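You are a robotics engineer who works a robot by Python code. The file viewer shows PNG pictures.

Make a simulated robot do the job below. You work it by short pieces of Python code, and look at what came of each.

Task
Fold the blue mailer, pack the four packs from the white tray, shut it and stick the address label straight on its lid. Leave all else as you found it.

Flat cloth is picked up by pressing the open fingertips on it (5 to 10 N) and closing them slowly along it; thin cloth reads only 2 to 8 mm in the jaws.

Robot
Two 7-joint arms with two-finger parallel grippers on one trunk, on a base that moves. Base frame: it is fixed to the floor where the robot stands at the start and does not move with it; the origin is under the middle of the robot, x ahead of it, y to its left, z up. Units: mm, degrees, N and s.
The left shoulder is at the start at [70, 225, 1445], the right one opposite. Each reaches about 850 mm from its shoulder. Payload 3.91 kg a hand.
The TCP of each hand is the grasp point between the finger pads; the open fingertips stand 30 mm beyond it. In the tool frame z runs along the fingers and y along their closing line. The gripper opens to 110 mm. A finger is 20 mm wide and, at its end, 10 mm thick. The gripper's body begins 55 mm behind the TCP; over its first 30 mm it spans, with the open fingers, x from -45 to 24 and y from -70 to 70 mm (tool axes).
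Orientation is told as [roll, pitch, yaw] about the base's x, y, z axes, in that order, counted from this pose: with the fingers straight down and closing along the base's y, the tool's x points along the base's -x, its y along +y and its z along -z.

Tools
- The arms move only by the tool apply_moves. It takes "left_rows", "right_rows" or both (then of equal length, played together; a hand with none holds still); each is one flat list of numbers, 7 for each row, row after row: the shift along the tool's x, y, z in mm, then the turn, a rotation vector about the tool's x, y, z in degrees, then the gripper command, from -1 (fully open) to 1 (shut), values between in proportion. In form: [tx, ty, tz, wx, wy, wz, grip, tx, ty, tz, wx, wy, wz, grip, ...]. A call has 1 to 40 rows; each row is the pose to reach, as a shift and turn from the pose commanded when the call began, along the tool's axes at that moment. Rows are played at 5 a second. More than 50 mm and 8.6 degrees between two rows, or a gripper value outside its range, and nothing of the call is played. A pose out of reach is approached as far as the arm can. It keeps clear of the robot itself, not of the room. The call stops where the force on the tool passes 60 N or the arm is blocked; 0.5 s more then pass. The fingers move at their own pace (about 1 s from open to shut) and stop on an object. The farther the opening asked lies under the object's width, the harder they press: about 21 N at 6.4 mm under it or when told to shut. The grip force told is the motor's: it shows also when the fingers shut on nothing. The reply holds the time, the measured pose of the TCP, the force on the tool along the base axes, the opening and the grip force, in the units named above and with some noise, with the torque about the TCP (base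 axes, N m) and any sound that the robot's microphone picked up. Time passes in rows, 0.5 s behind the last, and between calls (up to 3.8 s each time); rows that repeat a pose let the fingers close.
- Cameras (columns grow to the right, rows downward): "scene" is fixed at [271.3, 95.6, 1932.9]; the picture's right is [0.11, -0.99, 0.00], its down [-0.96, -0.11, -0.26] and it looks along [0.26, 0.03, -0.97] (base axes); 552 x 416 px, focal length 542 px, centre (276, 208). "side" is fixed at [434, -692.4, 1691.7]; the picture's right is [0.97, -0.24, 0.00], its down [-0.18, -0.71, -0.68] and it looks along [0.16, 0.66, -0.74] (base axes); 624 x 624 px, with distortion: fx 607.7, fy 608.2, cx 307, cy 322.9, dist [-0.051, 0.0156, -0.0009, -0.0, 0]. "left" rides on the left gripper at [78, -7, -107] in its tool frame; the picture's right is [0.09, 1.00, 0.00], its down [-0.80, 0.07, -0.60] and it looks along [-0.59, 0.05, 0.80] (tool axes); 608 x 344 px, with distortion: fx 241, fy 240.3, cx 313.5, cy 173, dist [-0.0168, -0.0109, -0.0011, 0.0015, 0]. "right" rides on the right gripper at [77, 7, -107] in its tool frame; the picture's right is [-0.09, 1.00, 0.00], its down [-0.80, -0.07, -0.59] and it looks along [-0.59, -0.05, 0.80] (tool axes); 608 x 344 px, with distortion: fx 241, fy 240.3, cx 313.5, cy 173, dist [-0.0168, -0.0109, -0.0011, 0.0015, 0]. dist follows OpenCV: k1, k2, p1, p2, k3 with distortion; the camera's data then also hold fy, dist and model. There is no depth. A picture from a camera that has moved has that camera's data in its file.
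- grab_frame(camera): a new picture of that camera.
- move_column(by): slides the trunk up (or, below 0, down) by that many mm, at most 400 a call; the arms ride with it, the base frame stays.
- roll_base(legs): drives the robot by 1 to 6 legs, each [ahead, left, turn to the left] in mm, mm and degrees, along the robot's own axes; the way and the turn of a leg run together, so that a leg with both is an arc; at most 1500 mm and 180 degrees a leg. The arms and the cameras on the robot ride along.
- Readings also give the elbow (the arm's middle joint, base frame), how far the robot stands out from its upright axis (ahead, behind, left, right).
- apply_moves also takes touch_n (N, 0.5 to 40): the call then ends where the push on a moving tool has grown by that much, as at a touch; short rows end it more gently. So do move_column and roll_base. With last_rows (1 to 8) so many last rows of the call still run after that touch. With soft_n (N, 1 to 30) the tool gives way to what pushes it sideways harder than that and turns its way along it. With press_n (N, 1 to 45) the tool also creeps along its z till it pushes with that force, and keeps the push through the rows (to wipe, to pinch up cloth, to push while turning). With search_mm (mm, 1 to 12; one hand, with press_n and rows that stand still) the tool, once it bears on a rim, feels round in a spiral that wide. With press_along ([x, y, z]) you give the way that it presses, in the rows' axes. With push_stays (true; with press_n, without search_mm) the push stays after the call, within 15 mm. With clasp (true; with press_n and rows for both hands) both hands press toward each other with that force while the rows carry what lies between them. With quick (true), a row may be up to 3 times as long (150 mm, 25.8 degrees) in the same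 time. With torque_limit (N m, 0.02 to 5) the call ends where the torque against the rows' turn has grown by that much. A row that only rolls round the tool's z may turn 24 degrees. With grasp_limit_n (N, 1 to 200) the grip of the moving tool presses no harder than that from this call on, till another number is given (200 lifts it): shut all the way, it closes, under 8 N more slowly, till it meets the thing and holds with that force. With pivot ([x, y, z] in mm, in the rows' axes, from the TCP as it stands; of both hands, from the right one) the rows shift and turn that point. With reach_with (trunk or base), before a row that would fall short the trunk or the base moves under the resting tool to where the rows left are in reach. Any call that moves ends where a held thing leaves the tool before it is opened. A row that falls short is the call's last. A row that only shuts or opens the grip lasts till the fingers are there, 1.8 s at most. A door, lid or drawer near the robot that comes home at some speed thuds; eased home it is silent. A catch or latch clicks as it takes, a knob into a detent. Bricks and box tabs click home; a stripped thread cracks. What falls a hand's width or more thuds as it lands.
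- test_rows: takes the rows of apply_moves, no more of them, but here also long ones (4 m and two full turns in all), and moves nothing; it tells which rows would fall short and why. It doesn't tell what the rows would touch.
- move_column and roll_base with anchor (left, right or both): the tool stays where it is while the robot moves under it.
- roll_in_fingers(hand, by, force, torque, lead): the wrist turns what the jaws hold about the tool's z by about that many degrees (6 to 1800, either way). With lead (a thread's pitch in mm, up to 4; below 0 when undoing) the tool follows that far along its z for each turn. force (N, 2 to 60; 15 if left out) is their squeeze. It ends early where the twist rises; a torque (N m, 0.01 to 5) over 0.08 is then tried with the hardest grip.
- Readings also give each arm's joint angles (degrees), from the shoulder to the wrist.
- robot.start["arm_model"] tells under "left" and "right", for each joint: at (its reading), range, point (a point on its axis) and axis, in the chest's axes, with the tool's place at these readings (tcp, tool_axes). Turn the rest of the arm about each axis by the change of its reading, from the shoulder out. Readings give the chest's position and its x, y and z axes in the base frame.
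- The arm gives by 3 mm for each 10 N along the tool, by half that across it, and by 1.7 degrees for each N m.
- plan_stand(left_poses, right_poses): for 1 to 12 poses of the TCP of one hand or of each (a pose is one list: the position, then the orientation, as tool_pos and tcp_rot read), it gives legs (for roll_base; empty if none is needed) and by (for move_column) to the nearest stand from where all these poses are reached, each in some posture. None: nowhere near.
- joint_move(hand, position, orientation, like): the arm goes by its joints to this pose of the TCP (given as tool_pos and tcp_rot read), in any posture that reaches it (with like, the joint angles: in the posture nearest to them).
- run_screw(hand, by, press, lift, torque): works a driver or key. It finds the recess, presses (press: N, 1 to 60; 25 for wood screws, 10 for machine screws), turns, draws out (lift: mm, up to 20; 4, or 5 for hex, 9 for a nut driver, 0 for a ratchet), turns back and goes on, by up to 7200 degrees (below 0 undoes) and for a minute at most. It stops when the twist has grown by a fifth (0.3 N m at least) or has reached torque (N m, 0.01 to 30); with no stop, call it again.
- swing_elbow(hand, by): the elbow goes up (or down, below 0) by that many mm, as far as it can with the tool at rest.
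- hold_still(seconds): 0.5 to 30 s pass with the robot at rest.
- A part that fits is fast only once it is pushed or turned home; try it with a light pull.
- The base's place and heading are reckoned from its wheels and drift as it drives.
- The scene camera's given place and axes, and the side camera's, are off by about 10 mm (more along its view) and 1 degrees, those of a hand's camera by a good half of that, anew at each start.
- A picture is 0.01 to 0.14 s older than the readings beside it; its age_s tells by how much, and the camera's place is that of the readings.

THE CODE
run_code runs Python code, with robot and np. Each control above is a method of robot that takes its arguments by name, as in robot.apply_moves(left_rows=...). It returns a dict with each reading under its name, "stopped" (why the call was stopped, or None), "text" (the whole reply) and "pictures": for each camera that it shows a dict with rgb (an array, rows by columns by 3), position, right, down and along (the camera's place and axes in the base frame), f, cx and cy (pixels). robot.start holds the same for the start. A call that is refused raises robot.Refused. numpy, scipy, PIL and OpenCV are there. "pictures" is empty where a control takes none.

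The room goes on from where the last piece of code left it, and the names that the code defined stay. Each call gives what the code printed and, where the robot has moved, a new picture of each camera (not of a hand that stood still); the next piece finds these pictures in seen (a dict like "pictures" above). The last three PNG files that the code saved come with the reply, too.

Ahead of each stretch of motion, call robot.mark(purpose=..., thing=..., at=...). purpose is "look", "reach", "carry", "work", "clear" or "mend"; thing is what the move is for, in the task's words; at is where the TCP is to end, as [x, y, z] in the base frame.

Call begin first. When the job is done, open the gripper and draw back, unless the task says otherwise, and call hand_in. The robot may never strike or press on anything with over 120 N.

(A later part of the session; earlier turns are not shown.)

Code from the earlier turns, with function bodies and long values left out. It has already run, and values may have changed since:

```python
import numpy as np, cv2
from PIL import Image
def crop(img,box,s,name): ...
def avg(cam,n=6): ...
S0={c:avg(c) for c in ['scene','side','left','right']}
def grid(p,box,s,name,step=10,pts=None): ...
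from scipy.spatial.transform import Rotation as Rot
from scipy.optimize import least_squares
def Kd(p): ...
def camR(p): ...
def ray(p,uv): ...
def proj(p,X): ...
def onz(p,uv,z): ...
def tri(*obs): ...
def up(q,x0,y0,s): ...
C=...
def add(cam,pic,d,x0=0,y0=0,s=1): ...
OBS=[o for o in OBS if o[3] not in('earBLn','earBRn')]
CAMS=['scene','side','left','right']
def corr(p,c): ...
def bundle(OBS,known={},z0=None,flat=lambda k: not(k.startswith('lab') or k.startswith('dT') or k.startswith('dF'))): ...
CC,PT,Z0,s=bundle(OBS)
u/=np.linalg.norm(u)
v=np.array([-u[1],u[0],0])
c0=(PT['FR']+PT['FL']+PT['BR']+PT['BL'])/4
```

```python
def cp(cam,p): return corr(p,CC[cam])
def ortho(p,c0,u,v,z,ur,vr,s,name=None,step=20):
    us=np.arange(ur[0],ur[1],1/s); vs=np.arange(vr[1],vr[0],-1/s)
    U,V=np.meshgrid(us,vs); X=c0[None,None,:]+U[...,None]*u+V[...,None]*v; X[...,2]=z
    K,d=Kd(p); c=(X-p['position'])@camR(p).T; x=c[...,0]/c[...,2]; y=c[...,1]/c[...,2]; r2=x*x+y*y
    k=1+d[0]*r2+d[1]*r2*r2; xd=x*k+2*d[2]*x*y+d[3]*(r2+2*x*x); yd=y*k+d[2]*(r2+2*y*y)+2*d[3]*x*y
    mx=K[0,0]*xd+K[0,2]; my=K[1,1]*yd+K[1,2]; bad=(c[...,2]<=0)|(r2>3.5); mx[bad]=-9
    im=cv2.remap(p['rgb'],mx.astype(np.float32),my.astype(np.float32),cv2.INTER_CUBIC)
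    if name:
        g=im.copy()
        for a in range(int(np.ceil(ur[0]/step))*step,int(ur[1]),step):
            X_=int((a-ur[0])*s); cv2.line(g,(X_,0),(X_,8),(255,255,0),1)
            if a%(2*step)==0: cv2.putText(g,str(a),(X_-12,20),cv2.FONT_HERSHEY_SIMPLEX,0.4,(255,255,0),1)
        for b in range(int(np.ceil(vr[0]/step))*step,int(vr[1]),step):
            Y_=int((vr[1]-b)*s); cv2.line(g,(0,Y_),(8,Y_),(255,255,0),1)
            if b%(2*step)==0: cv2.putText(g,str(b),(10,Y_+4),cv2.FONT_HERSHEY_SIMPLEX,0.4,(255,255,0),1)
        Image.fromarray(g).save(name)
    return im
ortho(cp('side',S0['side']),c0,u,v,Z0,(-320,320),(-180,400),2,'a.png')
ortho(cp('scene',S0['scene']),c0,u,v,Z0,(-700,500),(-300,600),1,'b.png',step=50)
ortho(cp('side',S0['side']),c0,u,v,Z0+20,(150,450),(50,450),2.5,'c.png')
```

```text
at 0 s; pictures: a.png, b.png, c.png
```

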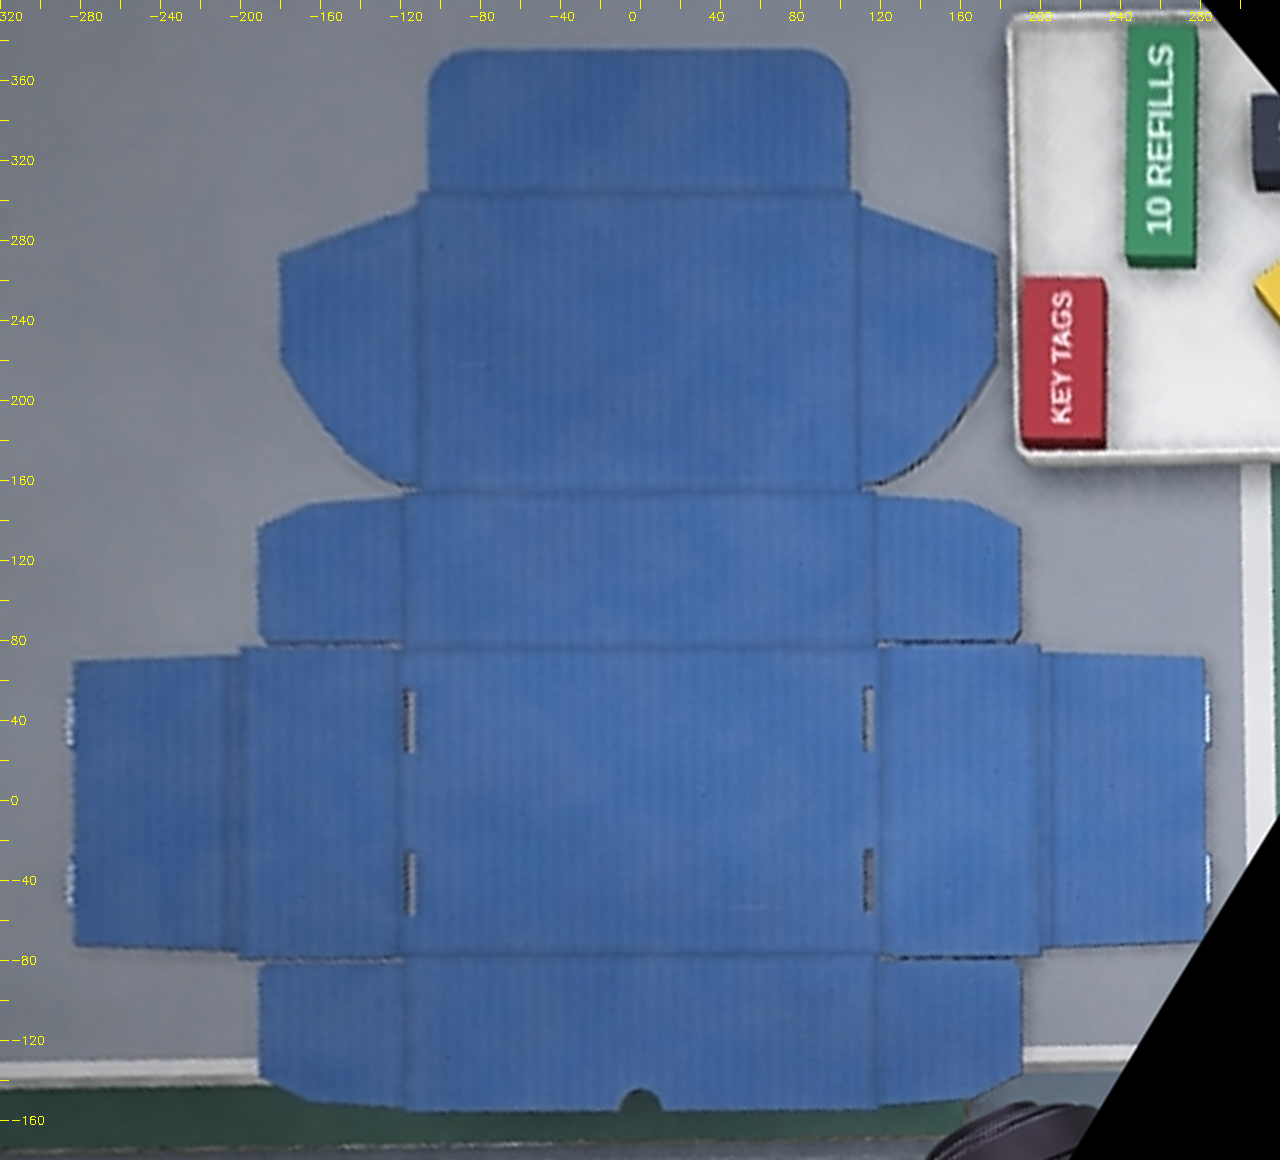

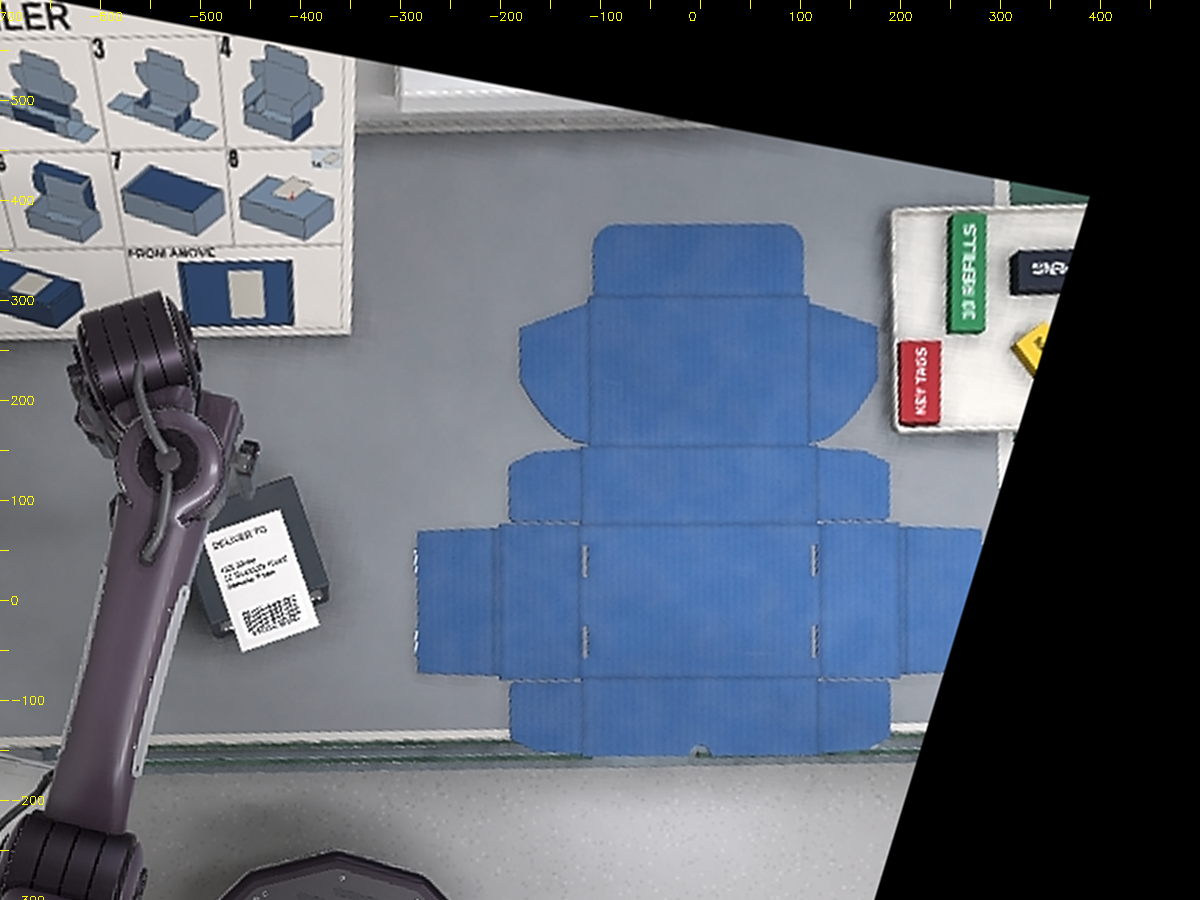

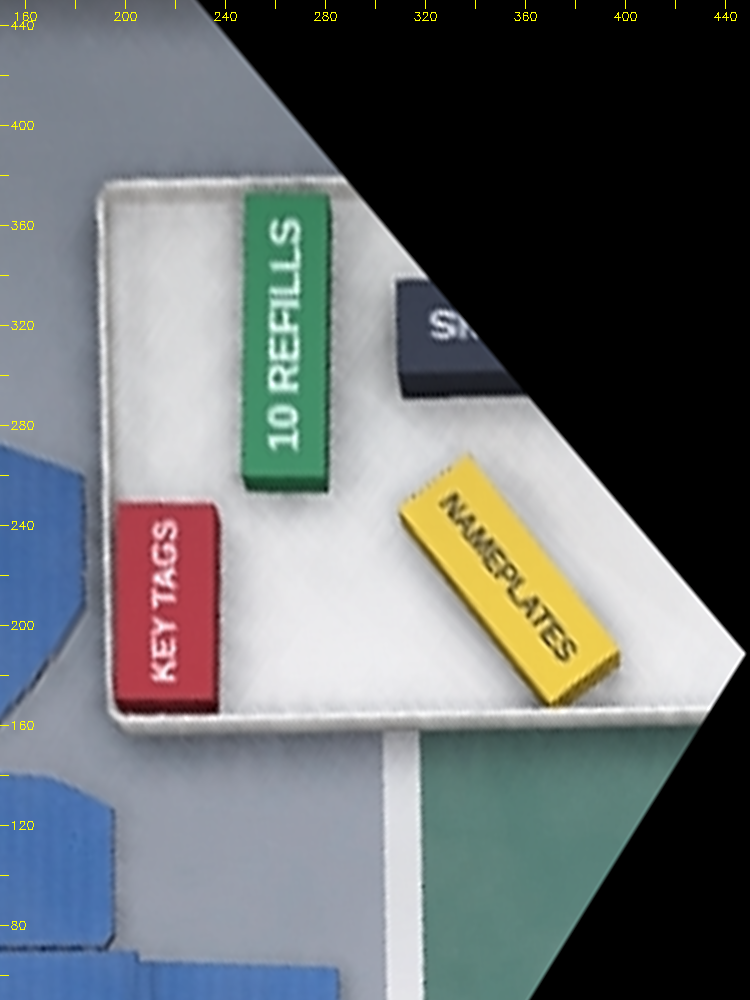

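```python
AM=robot.start['arm_model']
def fk(h,q,full=False):
    m=AM[h]; R=np.eye(3); t=np.zeros(3); pts=[];axs=[]
    for i in range(7):
        a=np.array(m['axis'][i]);a=a/np.linalg.norm(a); p=np.array(m['point'][i])
        pts.append(R@p+t); axs.append(R@a)
        Ri=Rot.from_rotvec(a*np.radians(q[i]-m['at'][i])).as_matrix()
        t=R@(p-Ri@p)+t; R=R@Ri
    P_=R@np.array(m['tcp'])+t; RR=R@np.array(m['tool_axes']).T
    return (P_,RR,np.array(pts),np.array(axs)) if full else (P_,RR)
def ik(h,p,R,q0,it=80,center=True):
    rg=np.array(AM[h]['range']); lo,hi=rg[:,0]+2,rg[:,1]-2; q=np.clip(np.array(q0,float),lo,hi); mid=(lo+hi)/2; half=(hi-lo)/2
    for k in range(it):
        P_,RR,pts,axs=fk(h,q,True); e=np.r_[p-P_,200*Rot.from_matrix(R@RR.T).as_rotvec()]
        J=np.vstack([np.cross(axs,P_-pts).T,200*axs.T])
        n=np.linalg.norm(e); ee=e*min(1,80/max(n,1e-9))
        Ji=J.T@np.linalg.inv(J@J.T+100*np.eye(6)); dq=Ji@ee
        if center and k<it-15: dq+=(np.eye(7)-Ji@J)@(-0.15*((q-mid)/half)**5)
        q=np.clip(q+np.degrees(dq),lo,hi)
        if n<0.3 and (not center or k>25): break
    P_,RR=fk(h,q); return q,np.linalg.norm(p-P_),np.degrees(np.linalg.norm(Rot.from_matrix(R@RR.T).as_rotvec()))
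def unit(a): a=np.array(a,float); return a/np.linalg.norm(a)
def ori(z,x):
    z=unit(z); x=np.array(x,float); x=unit(x-z*(x@z)); return np.c_[x,np.cross(z,x),z]
def dirn(el,az):  # finger direction: elevation of hand el, pointing azimuth az (0=+v, 90=-u (left), -90=+u)
    e,a=np.radians([el,az]); return np.array([-np.sin(a)*np.cos(e),np.cos(a)*np.cos(e),-np.sin(e)])
B2C=np.array([[0,1,0],[-1,0,0],[0,0,1.]])
def reach(h,tip,R,stand):
    p=B2C@(np.array(tip,float)-30*R[:,2]-np.array(stand)); best=None
    for q0 in (AM[h]['at'],[10,40,0,90,0,-60,0],[10,60,-40,90,0,0,90],[10,60,40,90,0,0,-90]):
        r=ik(h,p,B2C@R,q0)
        if best is None or r[1]+3*r[2]<best[1]+3*best[2]-0.5: best=r
        if best[1]<1 and best[2]<0.5: break
    return best
print('base front',onz(cp('scene',S0['scene']),(290,343),250),onz(cp('scene',S0['scene']),(290,343),350))
D=[0,0,-1]
tests=[('right',(40,-140,-25),ori(dirn(45,0),[0,-1,1])),('right',(40,-140,-25),ori(dirn(45,0),[0,1,-1])),('right',(40,-50,55),ori(dirn(45,0),[0,1,1])),
('right',(40,-140,-25),ori(dirn(50,30),[0,1,1])),('right',(40,-140,-25),ori(dirn(50,0),[0,-1,0])),
('right',(200,115,0),ori(D,[0,-1,0])),('right',(200,115,0),ori(D,[1,0,0])),('right',(118,125,40),ori(dirn(100,0),[0,-1,0])),('right',(118,30,40),ori(dirn(50,0),[0,-1,0])),('right',(118,30,40),ori(dirn(50,0),[0,1,0])),
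('right',(295,0,0),ori(D,[0,-1,0])),('right',(118,0,20),ori(D,[0,-1,0])),('right',(264,315,0),ori(D,[0,-1,0])),('right',(264,300,0),ori(dirn(70,0),[0,-1,0])),
('left',(-50,-10,0),ori(dirn(55,-90),[0,-1,0])),('left',(-50,-10,0),ori(dirn(55,-90),[1,0,1])),('left',(-50,-10,0),ori(dirn(55,-90),[-1,0,0])),('left',(-35,0,0),ori(D,[0,-1,0])),('left',(-420,-40,72),ori(dirn(5,18),[-1,0,0])),('left',(-420,-40,72),ori(dirn(5,18),[1,0,0]))]
for stand in [(0,-480,640),(0,-480,520),(0,-460,420)]:
    print(stand)
    for h,t,R in tests:
        q,e,a=reach(h,t,R,stand); print('  ',h,t,R[:,2],R[:,0],np.round(q).astype(int),round(e),round(a))
```

```text
base front [251.16  63.79 250.  ] [252.26  65.72 350.  ]
(0, -480, 640)
   right (40, -140, -25) [-0.    0.71 -0.71] [0. 0. 1.] [   6   -2 -109   27   71  -29 -110] 0 0
   right (40, -140, -25) [-0.    0.71 -0.71] [ 0.  0. -1.] [-24 -19  -4  54   4  37 -16] 0 0
   right (40, -50, 55) [-0.    0.71 -0.71] [0.   0.71 0.71] [  37   23 -111   84   33  -60  -99] 0 0
   right (40, -140, -25) [-0.32  0.56 -0.77] [-0.05  0.8   0.6 ] [   9   30  -83   79   22  -24 -116] 0 0
   right (40, -140, -25) [-0.    0.64 -0.77] [ 0.   -0.77 -0.64] [-23  -5 -31  74  30 -13   4] 0 0
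   right (200, 115, 0) [ 0.  0. -1.] [ 0. -1.  0.] [ 37  -2  -2  26   0 -62   2] 22 2
   right (200, 115, 0) [ 0.  0. -1.] [1. 0. 0.] [ 49  -2  -2   5   0 -54 -87] 16 0
   right (118, 125, 40) [ 0.   -0.17 -0.98] [ 0.   -0.98  0.17] [ 35  -8  -6  41   1 -80   8] 57 6
   right (118, 30, 40) [-0.    0.64 -0.77] [ 0.   -0.77 -0.64] [ -7  -1 -19  78  17 -32   4] 0 0
   right (118, 30, 40) [-0.    0.64 -0.77] [0.   0.77 0.64] [  31   31  -86   78   10  -46 -100] 0 0
   right (295, 0, 0) [ 0.  0. -1.] [ 0. -1.  0.] [ 13   0  11  59   6 -71 -16] 0 0
   right (118, 0, 20) [ 0.  0. -1.] [ 0. -1.  0.] [ 12  -6 -13  62  11 -75   3] 0 0
   right (264, 315, 0) [ 0.  0. -1.] [ 0. -1.  0.] [  72    0 -145   29  -22   76 -170] 379 54
   right (264, 300, 0) [-0.    0.34 -0.94] [ 0.   -0.94 -0.34] [  66    4 -145   30    0   39 -170] 279 47
   left (-50, -10, 0) [ 0.57  0.   -0.82] [ 0. -1. -0.] [ 19 -21  36  50 -11 -71 -17] 0 0
   left (-50, -10, 0) [ 0.57  0.   -0.82] [0.82 0.   0.57] [ 19 -21  36  50 -11 -71  72] 0 0
   left (-50, -10, 0) [ 0.57  0.   -0.82] [-0.82  0.   -0.57] [ 18 -10  22  43 -40 -62 -73] 0 0
   left (-35, 0, 0) [ 0.  0. -1.] [ 0. -1.  0.] [ 19 -13 -19  46  15 -68   8] 0 0
   left (-420, -40, 72) [-0.31  0.95 -0.09] [-0.95 -0.31  0.03] [-11  22 -27  52  52  24 -39] 0 0
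   left (-420, -40, 72) [-0.31  0.95 -0.09] [ 0.95  0.31 -0.03] [ 16  -9 109  40 -74  -9  23] 0 0
(0, -480, 520)
   right (40, -140, -25) [-0.    0.71 -0.71] [0. 0. 1.] [  55   -1 -145   89  -34 -102   -1] 0 0
   right (40, -140, -25) [-0.    0.71 -0.71] [ 0.  0. -1.] [-39  -7 -28  90  26  17  -7] 0 0
   right (40, -50, 55) [-0.    0.71 -0.71] [0.   0.71 0.71] [  61   29 -115  109  -13  -76  -55] 0 0
   right (40, -140, -25) [-0.32  0.56 -0.77] [-0.05  0.8   0.6 ] [-42 -20  -5 108 -11 -35 165] 0 0
   right (40, -140, -25) [-0.    0.64 -0.77] [ 0.   -0.77 -0.64] [-29   3 -42 101  44 -29  -5] 0 0
   right (200, 115, 0) [ 0.  0. -1.] [ 0. -1.  0.] [ 32  -3  -2  52  10 -84  -7] 0 0
   right (200, 115, 0) [ 0.  0. -1.] [1. 0. 0.] [ 34   3  -3  49 -29 -82 -60] 0 0
   right (118, 125, 40) [ 0.   -0.17 -0.98] [ 0.   -0.98  0.17] [ 47  -9  -6  32   8 -90   2] 0 0
   right (118, 30, 40) [-0.    0.64 -0.77] [ 0.   -0.77 -0.64] [ -9   5 -25 101  25 -51   0] 0 0
   right (118, 30, 40) [-0.    0.64 -0.77] [0.   0.77 0.64] [ 37  43 -80 102  -7 -59 -91] 0 0
   right (295, 0, 0) [ 0.  0. -1.] [ 0. -1.  0.] [  8   1   7  84  11 -92 -18] 0 0
   right (118, 0, 20) [ 0.  0. -1.] [ 0. -1.  0.] [  9  -2 -18  85  16 -95   2] 0 0
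   right (264, 315, 0) [ 0.  0. -1.] [ 0. -1.  0.] [ 63  13 145  13   0  86 170] 404 53
   right (264, 300, 0) [-0.    0.34 -0.94] [ 0.   -0.94 -0.34] [ 67   7 145  12   1  54 170] 237 46
   left (-50, -10, 0) [ 0.57  0.   -0.82] [ 0. -1. -0.] [ 38  31 -60  72 -59  -6 108] 0 0
   left (-50, -10, 0) [ 0.57  0.   -0.82] [0.82 0.   0.57] [ 18   2   1  64 -82 -53 167] 0 0
   left (-50, -10, 0) [ 0.57  0.   -0.82] [-0.82  0.   -0.57] [ 23  17 -25  67 -74 -29   1] 0 0
   left (-35, 0, 0) [ 0.  0. -1.] [ 0. -1.  0.] [ 15  -9 -29  73  34 -90  -4] 0 0
   left (-420, -40, 72) [-0.31  0.95 -0.09] [-0.95 -0.31  0.03] [-24  43 -32  89  58   1 -43] 0 0
   left (-420, -40, 72) [-0.31  0.95 -0.09] [ 0.95  0.31 -0.03] [-25 -11  32  95 -17  17  87] 0 0
(0, -460, 420)
   right (40, -140, -25) [-0.    0.71 -0.71] [0. 0. 1.] [-48   0 -39 111  35   8 167] 0 0
   right (40, -140, -25) [-0.    0.71 -0.71] [ 0.  0. -1.] [-46   3 -41 111  38   7 -11] 0 0
   right (40, -50, 55) [-0.    0.71 -0.71] [0.   0.71 0.71] [ 38  35 -76 125 -47 -88 -54] 0 0
   right (40, -140, -25) [-0.32  0.56 -0.77] [-0.05  0.8   0.6 ] [-52 -13 -18 128   0 -45 166] 0 0
   right (40, -140, -25) [-0.    0.64 -0.77] [ 0.   -0.77 -0.64] [-32   5 -52 120  63 -35 -22] 0 0
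   right (200, 115, 0) [ 0.  0. -1.] [ 0. -1.  0.] [  27    0   -6   75   13 -102   -7] 0 0
   right (200, 115, 0) [ 0.  0. -1.] [1. 0. 0.] [  28   -3    4   74  -22 -103  -71] 0 0
   right (118, 125, 40) [ 0.   -0.17 -0.98] [ 0.   -0.98  0.17] [  41   -7  -12   60   14 -111    0] 0 0
   right (118, 30, 40) [-0.    0.64 -0.77] [ 0.   -0.77 -0.64] [ -3  18 -37 118  40 -70   1] 0 0
   right (118, 30, 40) [-0.    0.64 -0.77] [0.   0.77 0.64] [ 28  44 -55 118 -39 -70 -77] 0 0
   right (295, 0, 0) [ 0.  0. -1.] [ 0. -1.  0.] [   6    4    6  102   11 -109  -17] 0 0
   right (118, 0, 20) [ 0.  0. -1.] [ 0. -1.  0.] [  10    2  -20  102   13 -112    7] 0 0
   right (264, 315, 0) [ 0.  0. -1.] [ 0. -1.  0.] [ 90  -1 145  31   3  70 170] 213 37
   right (264, 300, 0) [-0.    0.34 -0.94] [ 0.   -0.94 -0.34] [ 60   2   5  20   3 -60  -7] 0 0
   left (-50, -10, 0) [ 0.57  0.   -0.82] [ 0. -1. -0.] [   7  -20   -1   96   53 -109  -48] 0 0
   left (-50, -10, 0) [ 0.57  0.   -0.82] [0.82 0.   0.57] [   7  -19   -2   95   55 -109   41] 0 0
   left (-50, -10, 0) [ 0.57  0.   -0.82] [-0.82  0.   -0.57] [ 36  36 -47  92 -73 -12  31] 0 0
   left (-35, 0, 0) [ 0.  0. -1.] [ 0. -1.  0.] [  17    0  -37   92   31 -108    5] 0 0
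   left (-420, -40, 72) [-0.31  0.95 -0.09] [-0.95 -0.31  0.03] [-32  64 -36 112  70 -13 -44] 0 0
   left (-420, -40, 72) [-0.31  0.95 -0.09] [ 0.95  0.31 -0.03] [-36  -9  29 117 -11   6  96] 0 0
at 0 s; pictures: none, as the robot has not moved
```

```python
tgt=c0-470*v; hd=np.degrees(np.arctan2(v[1],v[0]))
x,y,h0=robot.start['robot x, y, heading']; th=np.radians(hd-h0)
d=tgt[:2]-[x,y]; a=-(np.radians(h0)+th/2); al=np.array([[np.cos(a),-np.sin(a)],[np.sin(a),np.cos(a)]])@d/np.sinc(th/2/np.pi)
print(tgt,al,hd)
robot.mark(purpose='reach',thing='blue mailer',at=[float(c0[0]),float(c0[1]),float(Z0+30)])
LAST=robot.roll_base(legs=[[float(al[0]),float(al[1]),float(hd-h0)]])
print(LAST['text'])
```

```text
[ 151.2  -332.14  804.21] [  98.11 -354.35] 16.35009311311894
time: 3.1
left_tool_pos: [576.6, 97.4, 1007.6]
left_tcp_rot: [0.2, 0.1, 16.4]
left_force: [0.9, 0.2, -0.2]
left_wrist_torque: [-0.01, 0.02, -0.03]
left_opening: 109.7
left_grip_force: 0.0
left_joint angles: [18.9, 5.1, -0.2, 79.0, 32.2, -99.2, -33.3]
left_elbow: [250.8, -45.0, 1167.7]
right_tool_pos: [720.2, -749.7, 983.5]
right_tcp_rot: [0.1, 0.1, 16.4]
right_force: [-0.3, -0.1, 0.3]
right_wrist_torque: [-0.02, 0.03, -0.01]
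right_opening: 110.0
right_grip_force: 0.1
right_joint angles: [16.7, 14.6, 40.5, 71.3, -1.1, -93.3, -41.6]
right_elbow: [390.4, -595.9, 1177.7]
trunk travel left (down, up): [-940.0, 0.0]
robot x, y, heading: [147.4, -335.3, 16.1]
stands out: [588.0, 265.0, 366.0, 628.0]
chest position: [149.8, -338.4, 1444.5]
chest axes: [[0.9593, 0.2822, -0.0038], [-0.2822, 0.9593, 0.0014], [0.004, -0.0003, 1.0]]
at 3 s; pictures: scene, right, left, side
```

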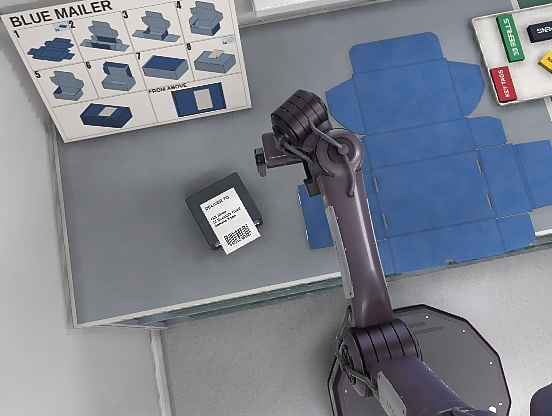

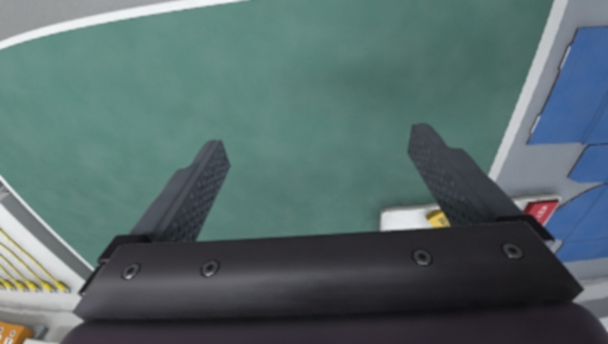

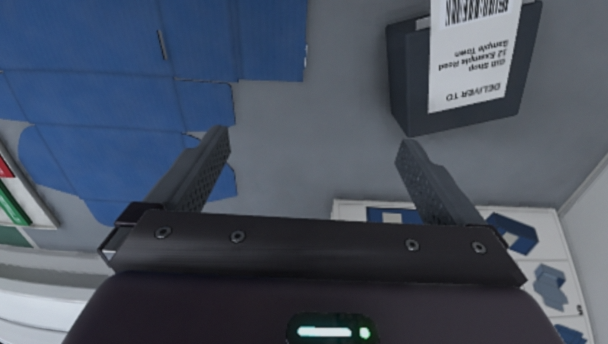

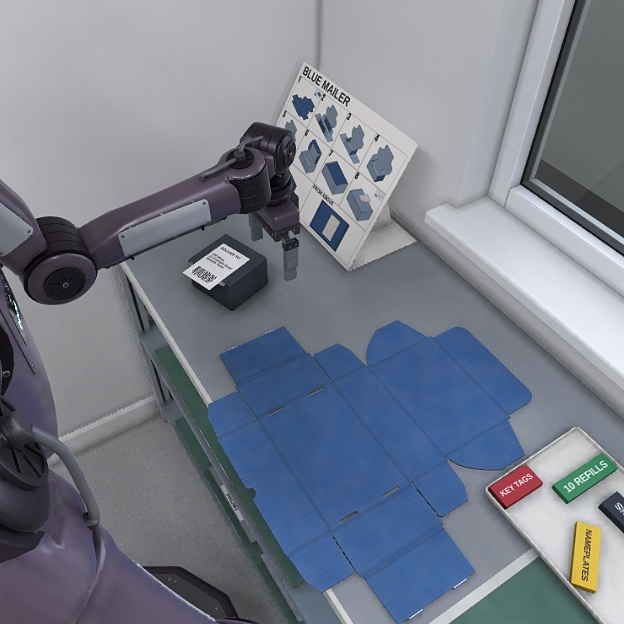

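```python
R0=np.diag([-1.,1,-1])
def rpy2R(r): return Rot.from_euler('xyz',r,degrees=True).as_matrix()@R0
def R2rpy(R): return Rot.from_matrix(R@R0).as_euler('xyz',degrees=True)
class F: pass
W=F(); W.o=np.array([c0[0],c0[1],Z0]); W.R=np.c_[u,v,[0,0,1.]]
def w2b(p): return W.o+np.array(p,float)@W.R.T
def b2w(p): return (np.array(p,float)-W.o)@W.R
def hinge(p,a,deg):
    R=Rot.from_rotvec(unit(a)*np.radians(deg)).as_matrix(); T=np.eye(4); T[:3,:3]=R; T[:3,3]=np.array(p,float)-R@np.array(p,float); return T
def panels(A={},pose=(0,0,0)):
    g=lambda k:A.get(k,0); out={}
    T0=hinge((0,0,0),(0,0,1),pose[2]); T0[:2,3]=pose[:2]
    def put(k,T,poly): q=np.array([[a,b,0,1] for a,b in poly],float); out[k]=(q@T.T)[:,:3]
    put('base',T0,[(-120.5,-77),(120.5,-77),(120.5,77),(-120.5,77)])
    Tf=T0@hinge((0,-77,0),(-1,0,0),g('f')); put('f',Tf,[(-118,-77),(-118,-154.5),(-10,-154.5),(-7,-147),(0,-144),(7,-147),(10,-154.5),(118,-154.5),(118,-77)])
    Tb=T0@hinge((0,77,0),(1,0,0),g('b')); put('b',Tb,[(-118,77),(118,77),(118,154),(-118,154)])
    Tl=Tb@hinge((0,154,0),(1,0,0),g('l')); put('l',Tl,[(-110,154),(110,154),(110,303.5),(-110,303.5)])
    Tt=Tl@hinge((0,303.5,0),(1,0,0),g('t')); put('t',Tt,[(-105.5,303.5),(105.5,303.5),(105.5,353),(99,369),(83,376),(-83,376),(-99,369),(-105.5,353)])
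    for s,n in((1,'R'),(-1,'L')):
        m=lambda pl:[(s*a,b) for a,b in pl]; ax=(0,-s,0)
        put('ef'+n,Tf@hinge((s*118,0,0),ax,g('ef'+n)),m([(118,-80.5),(187,-80.5),(191,-84),(191,-137),(166,-149.5),(118,-152.5)]))
        put('eb'+n,Tb@hinge((s*118,0,0),ax,g('eb'+n)),m([(118,80.5),(187,80.5),(191,84),(191,137),(166,149.5),(118,152.5)]))
        put('d'+n,Tl@hinge((s*110,0,0),ax,g('d'+n)),m([(110,157),(122,158),(136,166),(152,181),(167,200),(179,220),(179,273),(110,297)]))
        To=T0@hinge((s*120.5,0,0),ax,g('o'+n)); put('o'+n,To,m([(120.5,-77.5),(199.5,-77.5),(199.5,77.5),(120.5,77.5)]))
        Tr=To@hinge((s*199.5,0,0),ax,g('r'+n)); put('r'+n,Tr,m([(199.5,-73),(206.5,-73),(206.5,73),(199.5,73)]))
        Ti=Tr@hinge((s*206.5,0,0),ax,g('i'+n)); put('i'+n,Ti,m([(206.5,-73),(282.3,-70.3),(282.3,70.3),(206.5,73)]))
    return out
def overlay(cam,p,A={},pose=(0,0,0),box=None,s=2,name='a.png',extra=[],only=None,gain=1):
    q=cp(cam,p); H,Wd=p['rgb'].shape[:2]; x0,y0,x1,y1=box or (0,0,Wd,H)
    im=np.ascontiguousarray(cv2.resize(p['rgb'][y0:y1,x0:x1],None,fx=s,fy=s,interpolation=cv2.INTER_CUBIC))
    if gain!=1: im=np.clip(im.astype(float)*gain,0,255).astype(np.uint8)
    polys=[P_ for k,P_ in (panels(A,pose).items() if A is not None else []) if only is None or k in only]
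    for col,pl in(((255,255,0),polys),((255,0,0),extra)):
      for P_ in pl:
        P_=np.array(P_,float)
        for a,b in zip(P_,np.roll(P_,-1,0)):
            n=max(2,int(np.linalg.norm(b-a)/3)); X=w2b(a+(b-a)*np.linspace(0,1,n)[:,None]); c=(X-q['position'])@camR(q).T
            ok=(c[:,2]>5)&((c[:,0]**2+c[:,1]**2)<3.2*c[:,2]**2)
            if not ok.any(): continue
            for x,y in proj(q,X[ok]): cv2.circle(im,(int((x-x0+.5)*s),int((y-y0+.5)*s)),0 if s<2.5 else 1,col,-1)
    if name: Image.fromarray(im).save(name)
    return im
S1={c:avg(c) for c in ['scene','side','left','right']}
overlay('left',S1['left'],name='a.png',box=(0,0,400,240),s=3.5); overlay('right',S1['right'],name='b.png',box=(380,0,608,280),s=4); grid(S1['side'],(230,110,330,290),6,'c.png')
```

```text
at 3 s; pictures: a.png, b.png, c.png
```

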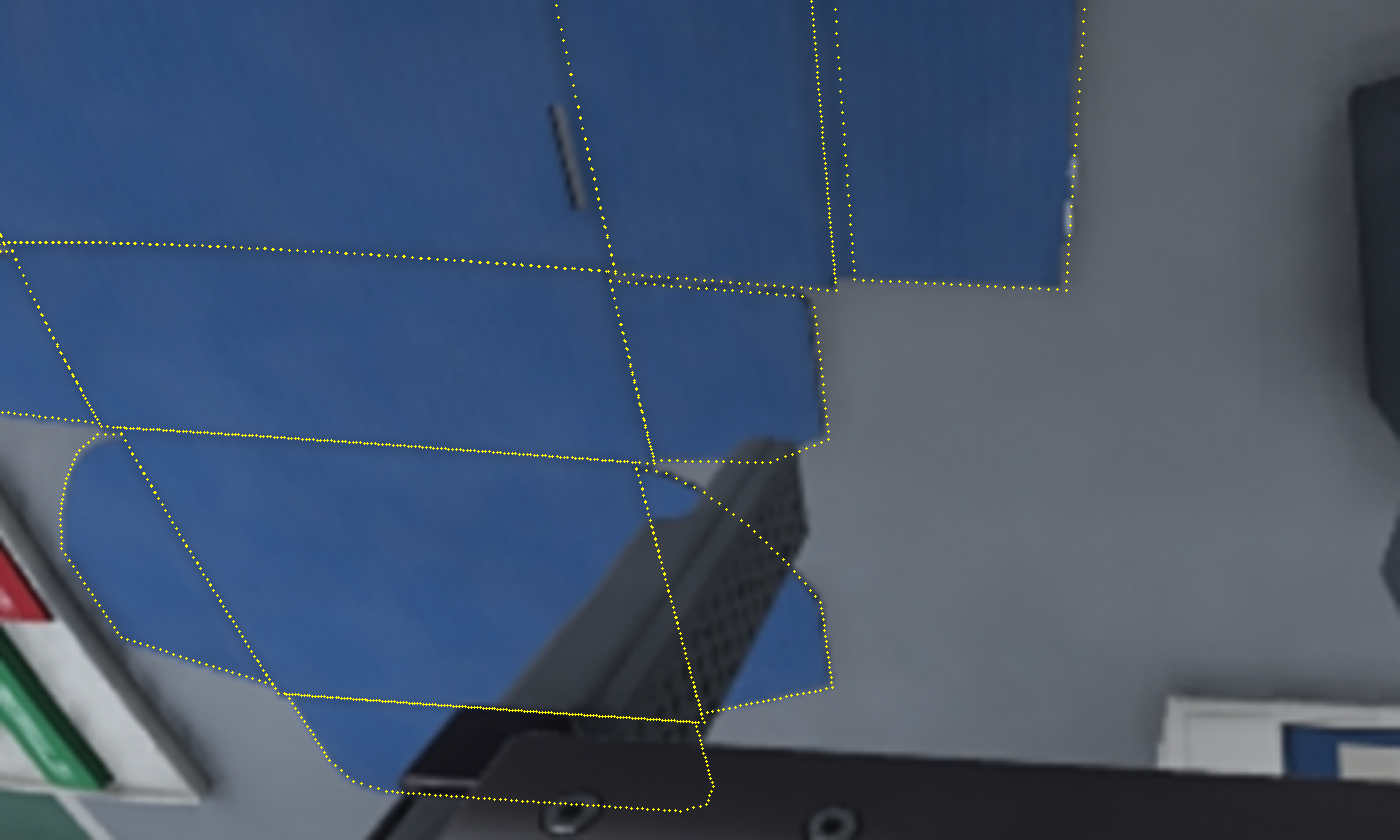

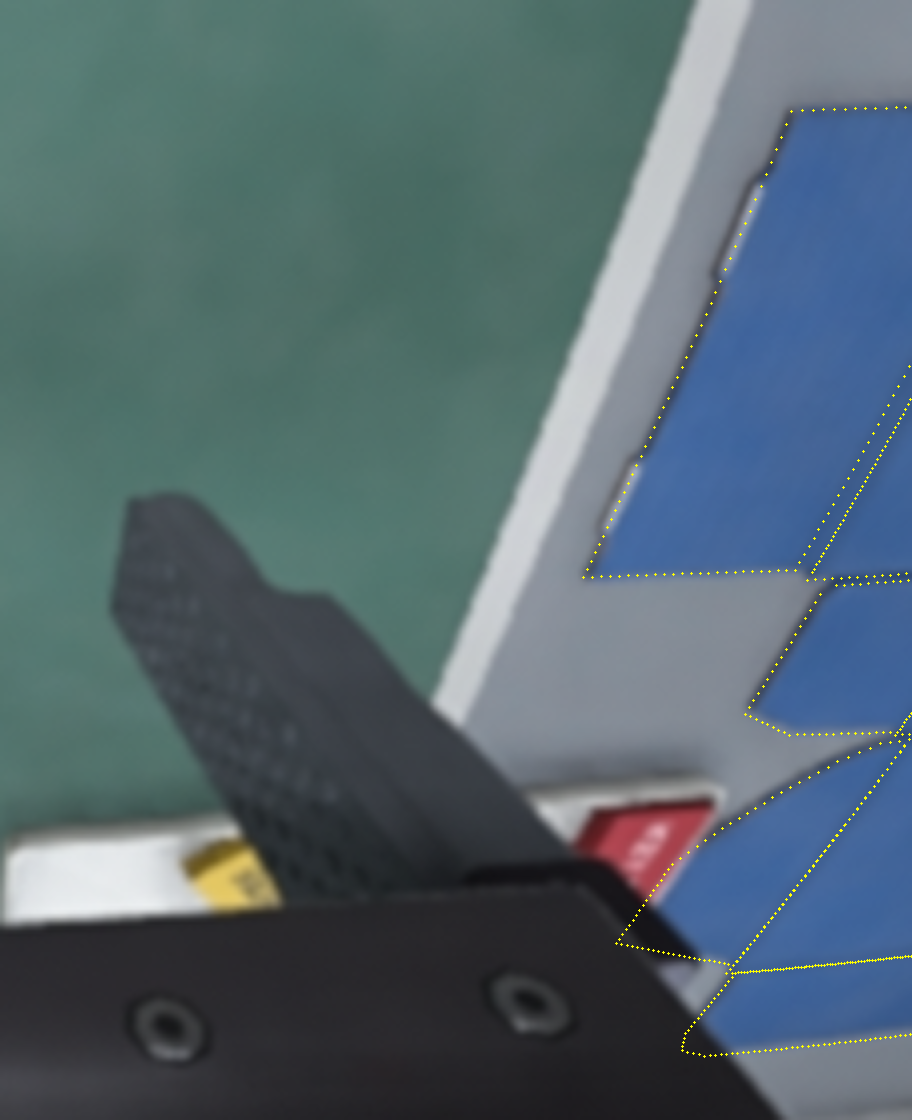

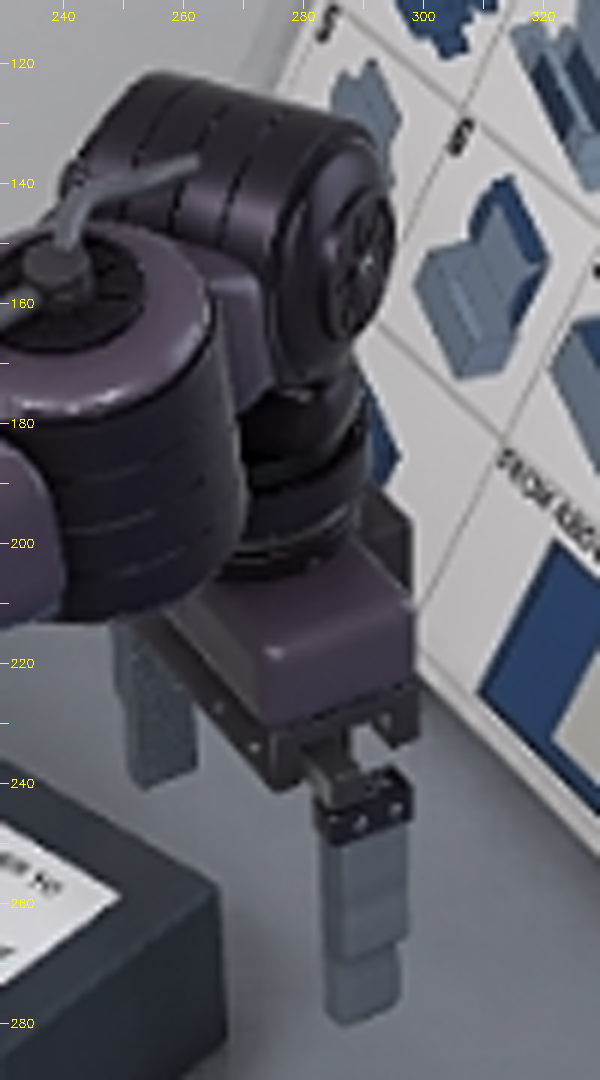

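```python
from scipy.spatial.transform import Slerp
HN={'L':'left','R':'right'}
def cur(h):
    R=W.R.T@rpy2R(LAST[HN[h]+'_tcp_rot']); return b2w(LAST[HN[h]+'_tool_pos'])+30*R[:,2],R
GR={'L':110.,'R':110.}; CMD={}
def ang(Ra,Rb): return np.degrees(np.linalg.norm(Rot.from_matrix(Ra.T@Rb).as_rotvec()))
def dense(start,wps,step,astep,smooth=0):
    P_=[start]
    for w in wps:
        p,R,g=(list(w)+[None,None])[:3]; P_.append((P_[-1][0] if p is None else np.array(p,float),P_[-1][1] if R is None else R,P_[-1][2] if g is None else g))
    out=[P_[0]]
    for a,b in zip(P_,P_[1:]):
        n=max(1,int(np.linalg.norm(b[0]-a[0])/1.5),int(ang(a[1],b[1])/0.5)); rv=Rot.from_matrix(a[1].T@b[1]).as_rotvec()
        for t in np.linspace(0,1,n+1)[1:]: out.append((a[0]+(b[0]-a[0])*t,a[1]@Rot.from_rotvec(rv*t).as_matrix(),a[2]+(b[2]-a[2])*t))
    if smooth:
        X=np.array([o[0] for o in out]); N=len(X)
        out=[(X[i-min(smooth,i,N-1-i):i+min(smooth,i,N-1-i)+1].mean(0),o[1],o[2]) for i,o in enumerate(out)]
    tc=[o[0]-30*o[1][:,2] for o in out]
    s=np.r_[0,np.cumsum([max(np.linalg.norm(tc[i+1]-tc[i])/step,np.linalg.norm(out[i+1][0]-out[i][0])/step,ang(out[i][1],out[i+1][1])/astep,abs(out[i+1][2]-out[i][2])/30,1e-6) for i in range(len(out)-1)])]
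    return out,s
def samp(out,s,n):
    res=[]
    for t in np.linspace(0,s[-1],n+1)[1:]:
        i=min(max(np.searchsorted(s,t),1),len(s)-1); f=np.clip((t-s[i-1])/(s[i]-s[i-1]),0,1); a,b=out[i-1],out[i]
        res.append((a[0]+(b[0]-a[0])*f,a[1]@Rot.from_rotvec(Rot.from_matrix(a[1].T@b[1]).as_rotvec()*f).as_matrix(),a[2]+(b[2]-a[2])*f))
    return res
def torows(st,poses):
    p0=st[0]-30*st[1][:,2]; rows=[]
    for p,R,g in poses: rows+=list(st[1].T@(p-30*R[:,2]-p0))+list(np.degrees(Rot.from_matrix(st[1].T@R).as_rotvec()))+[float(np.clip(1-g/55,-1,1))]
    return [float(x) for x in rows]
def status():
    for h in 'LR':
        p,R=cur(h); n=HN[h]; print(h,'tip',np.round(p,1),'z',R[:,2],'x',R[:,0],'F',np.round(W.R.T@np.array(LAST[n+'_force']),1),'M',W.R.T@np.array(LAST[n+'_wrist_torque']),'open',LAST[n+'_opening'],'gf',LAST[n+'_grip_force'],'q',np.round(LAST[n+'_joint angles']).astype(int))
    std=('time','left_','right_','trunk travel','robot x','stands out','chest')
    print('t',LAST['time'],'stopped:',LAST['stopped'],[l for l in LAST['text'].split('\n') if not l.startswith(std) or 'mean' in l])
def go(L=None,R=None,step=42,astep=7.5,smooth=0,test=False,tracked='',hold=0,raw=False,quiet=False,**kw):
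    global LAST
    D={};st={}
    for h,w in(('L',L),('R',R)):
        if w is not None:
            st[h]=(CMD[h][0],CMD[h][1],GR[h]) if h in tracked else (*cur(h),GR[h])
            D[h]=w if raw else dense(st[h],w,step,astep,smooth)
    if raw: ps={h:[(np.array(a,float),b,c) for a,b,c in d] for h,d in D.items()}
    else:
        n=max(1,max(int(np.ceil(d[1][-1]-1e-3)) for d in D.values())); ps={h:samp(*d,n) for h,d in D.items()}
    for h in ps: ps[h]=ps[h]+[ps[h][-1]]*hold
    args={HN[h]+'_rows':torows(st[h],ps[h]) for h in ps}
    if test:
        print('rows',len(list(ps.values())[0]),robot.test_rows(**args)['text']); return ps
    LAST=robot.apply_moves(**args,**kw)
    for h in ps: GR[h]=ps[h][-1][2]; CMD[h]=ps[h][-1]
    if not quiet: status()
    return ps
def mark(purpose,thing,p): robot.mark(purpose=purpose,thing=thing,at=[float(round(x,1)) for x in w2b(np.array(p,float)+[0,0,30])])
RD=ori([0,0,-1],[0,-1,0])
def tilt(el,az=0,R=RD):
    # lean the hand so that the fingers point toward azimuth az at elevation el (shortest turn from straight down)
    z=dirn(el,az); a=np.cross([0,0,-1],z); n=np.linalg.norm(a)
    return R if n<1e-9 else Rot.from_rotvec(a/n*np.radians(abs(90-el))).as_matrix()@R
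def yaw(a,R=RD): return Rot.from_euler('z',a,degrees=True).as_matrix()@R
status()
ortho(cp('right',S0['right']),W.o,u,v,Z0-2,(150,450),(-200,-60),4,'a.png',step=10)
ortho(cp('scene',S0['scene']),W.o,u,v,Z0-2,(-350,280),(-200,-60),2,'b.png',step=10)
go(L=[((-40,10,170),RD,100)],R=[((50,-200,180),tilt(50),0)],test=True);
```

```text
L tip [-292.5   59.1  173.6] z [-0. -0. -1.] x [ 0. -1.  0.] F [ 0.1  0.9 -0.2] M [-0.02 -0.   -0.03] open 109.7 gf 0.0 q [ 19   5   0  79  32 -99 -33]
R tip [560.8 -41.6 149.5] z [-0. -0. -1.] x [ 0. -1.  0.] F [ 0.  -0.3  0.3] M [-0.03 -0.01 -0.01] open 110.0 gf 0.1 q [ 17  15  40  71  -1 -93 -42]
t 3.1 stopped: None []
rows 13 left hand would fall short: row 4, 5, 6, 7, 8, 9, 10, 11, 12, 13 (row 4: the arm would meet the robot's body; short by 20.0 mm and 0.0 degrees; another posture of the arm reaches the last pose; with reach_with the robot looks for a place from which the rows are in reach)
right hand would fall short: row 5, 6, 7, 8, 9, 10, 11, 12, 13 (row 5: the arm would meet the robot's body; short by 21.0 mm and 2.0 degrees; another posture of the arm reaches the last pose; with reach_with the robot looks for a place from which the rows are in reach)
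at 3 s; pictures: scene, side, a.png, b.png
```

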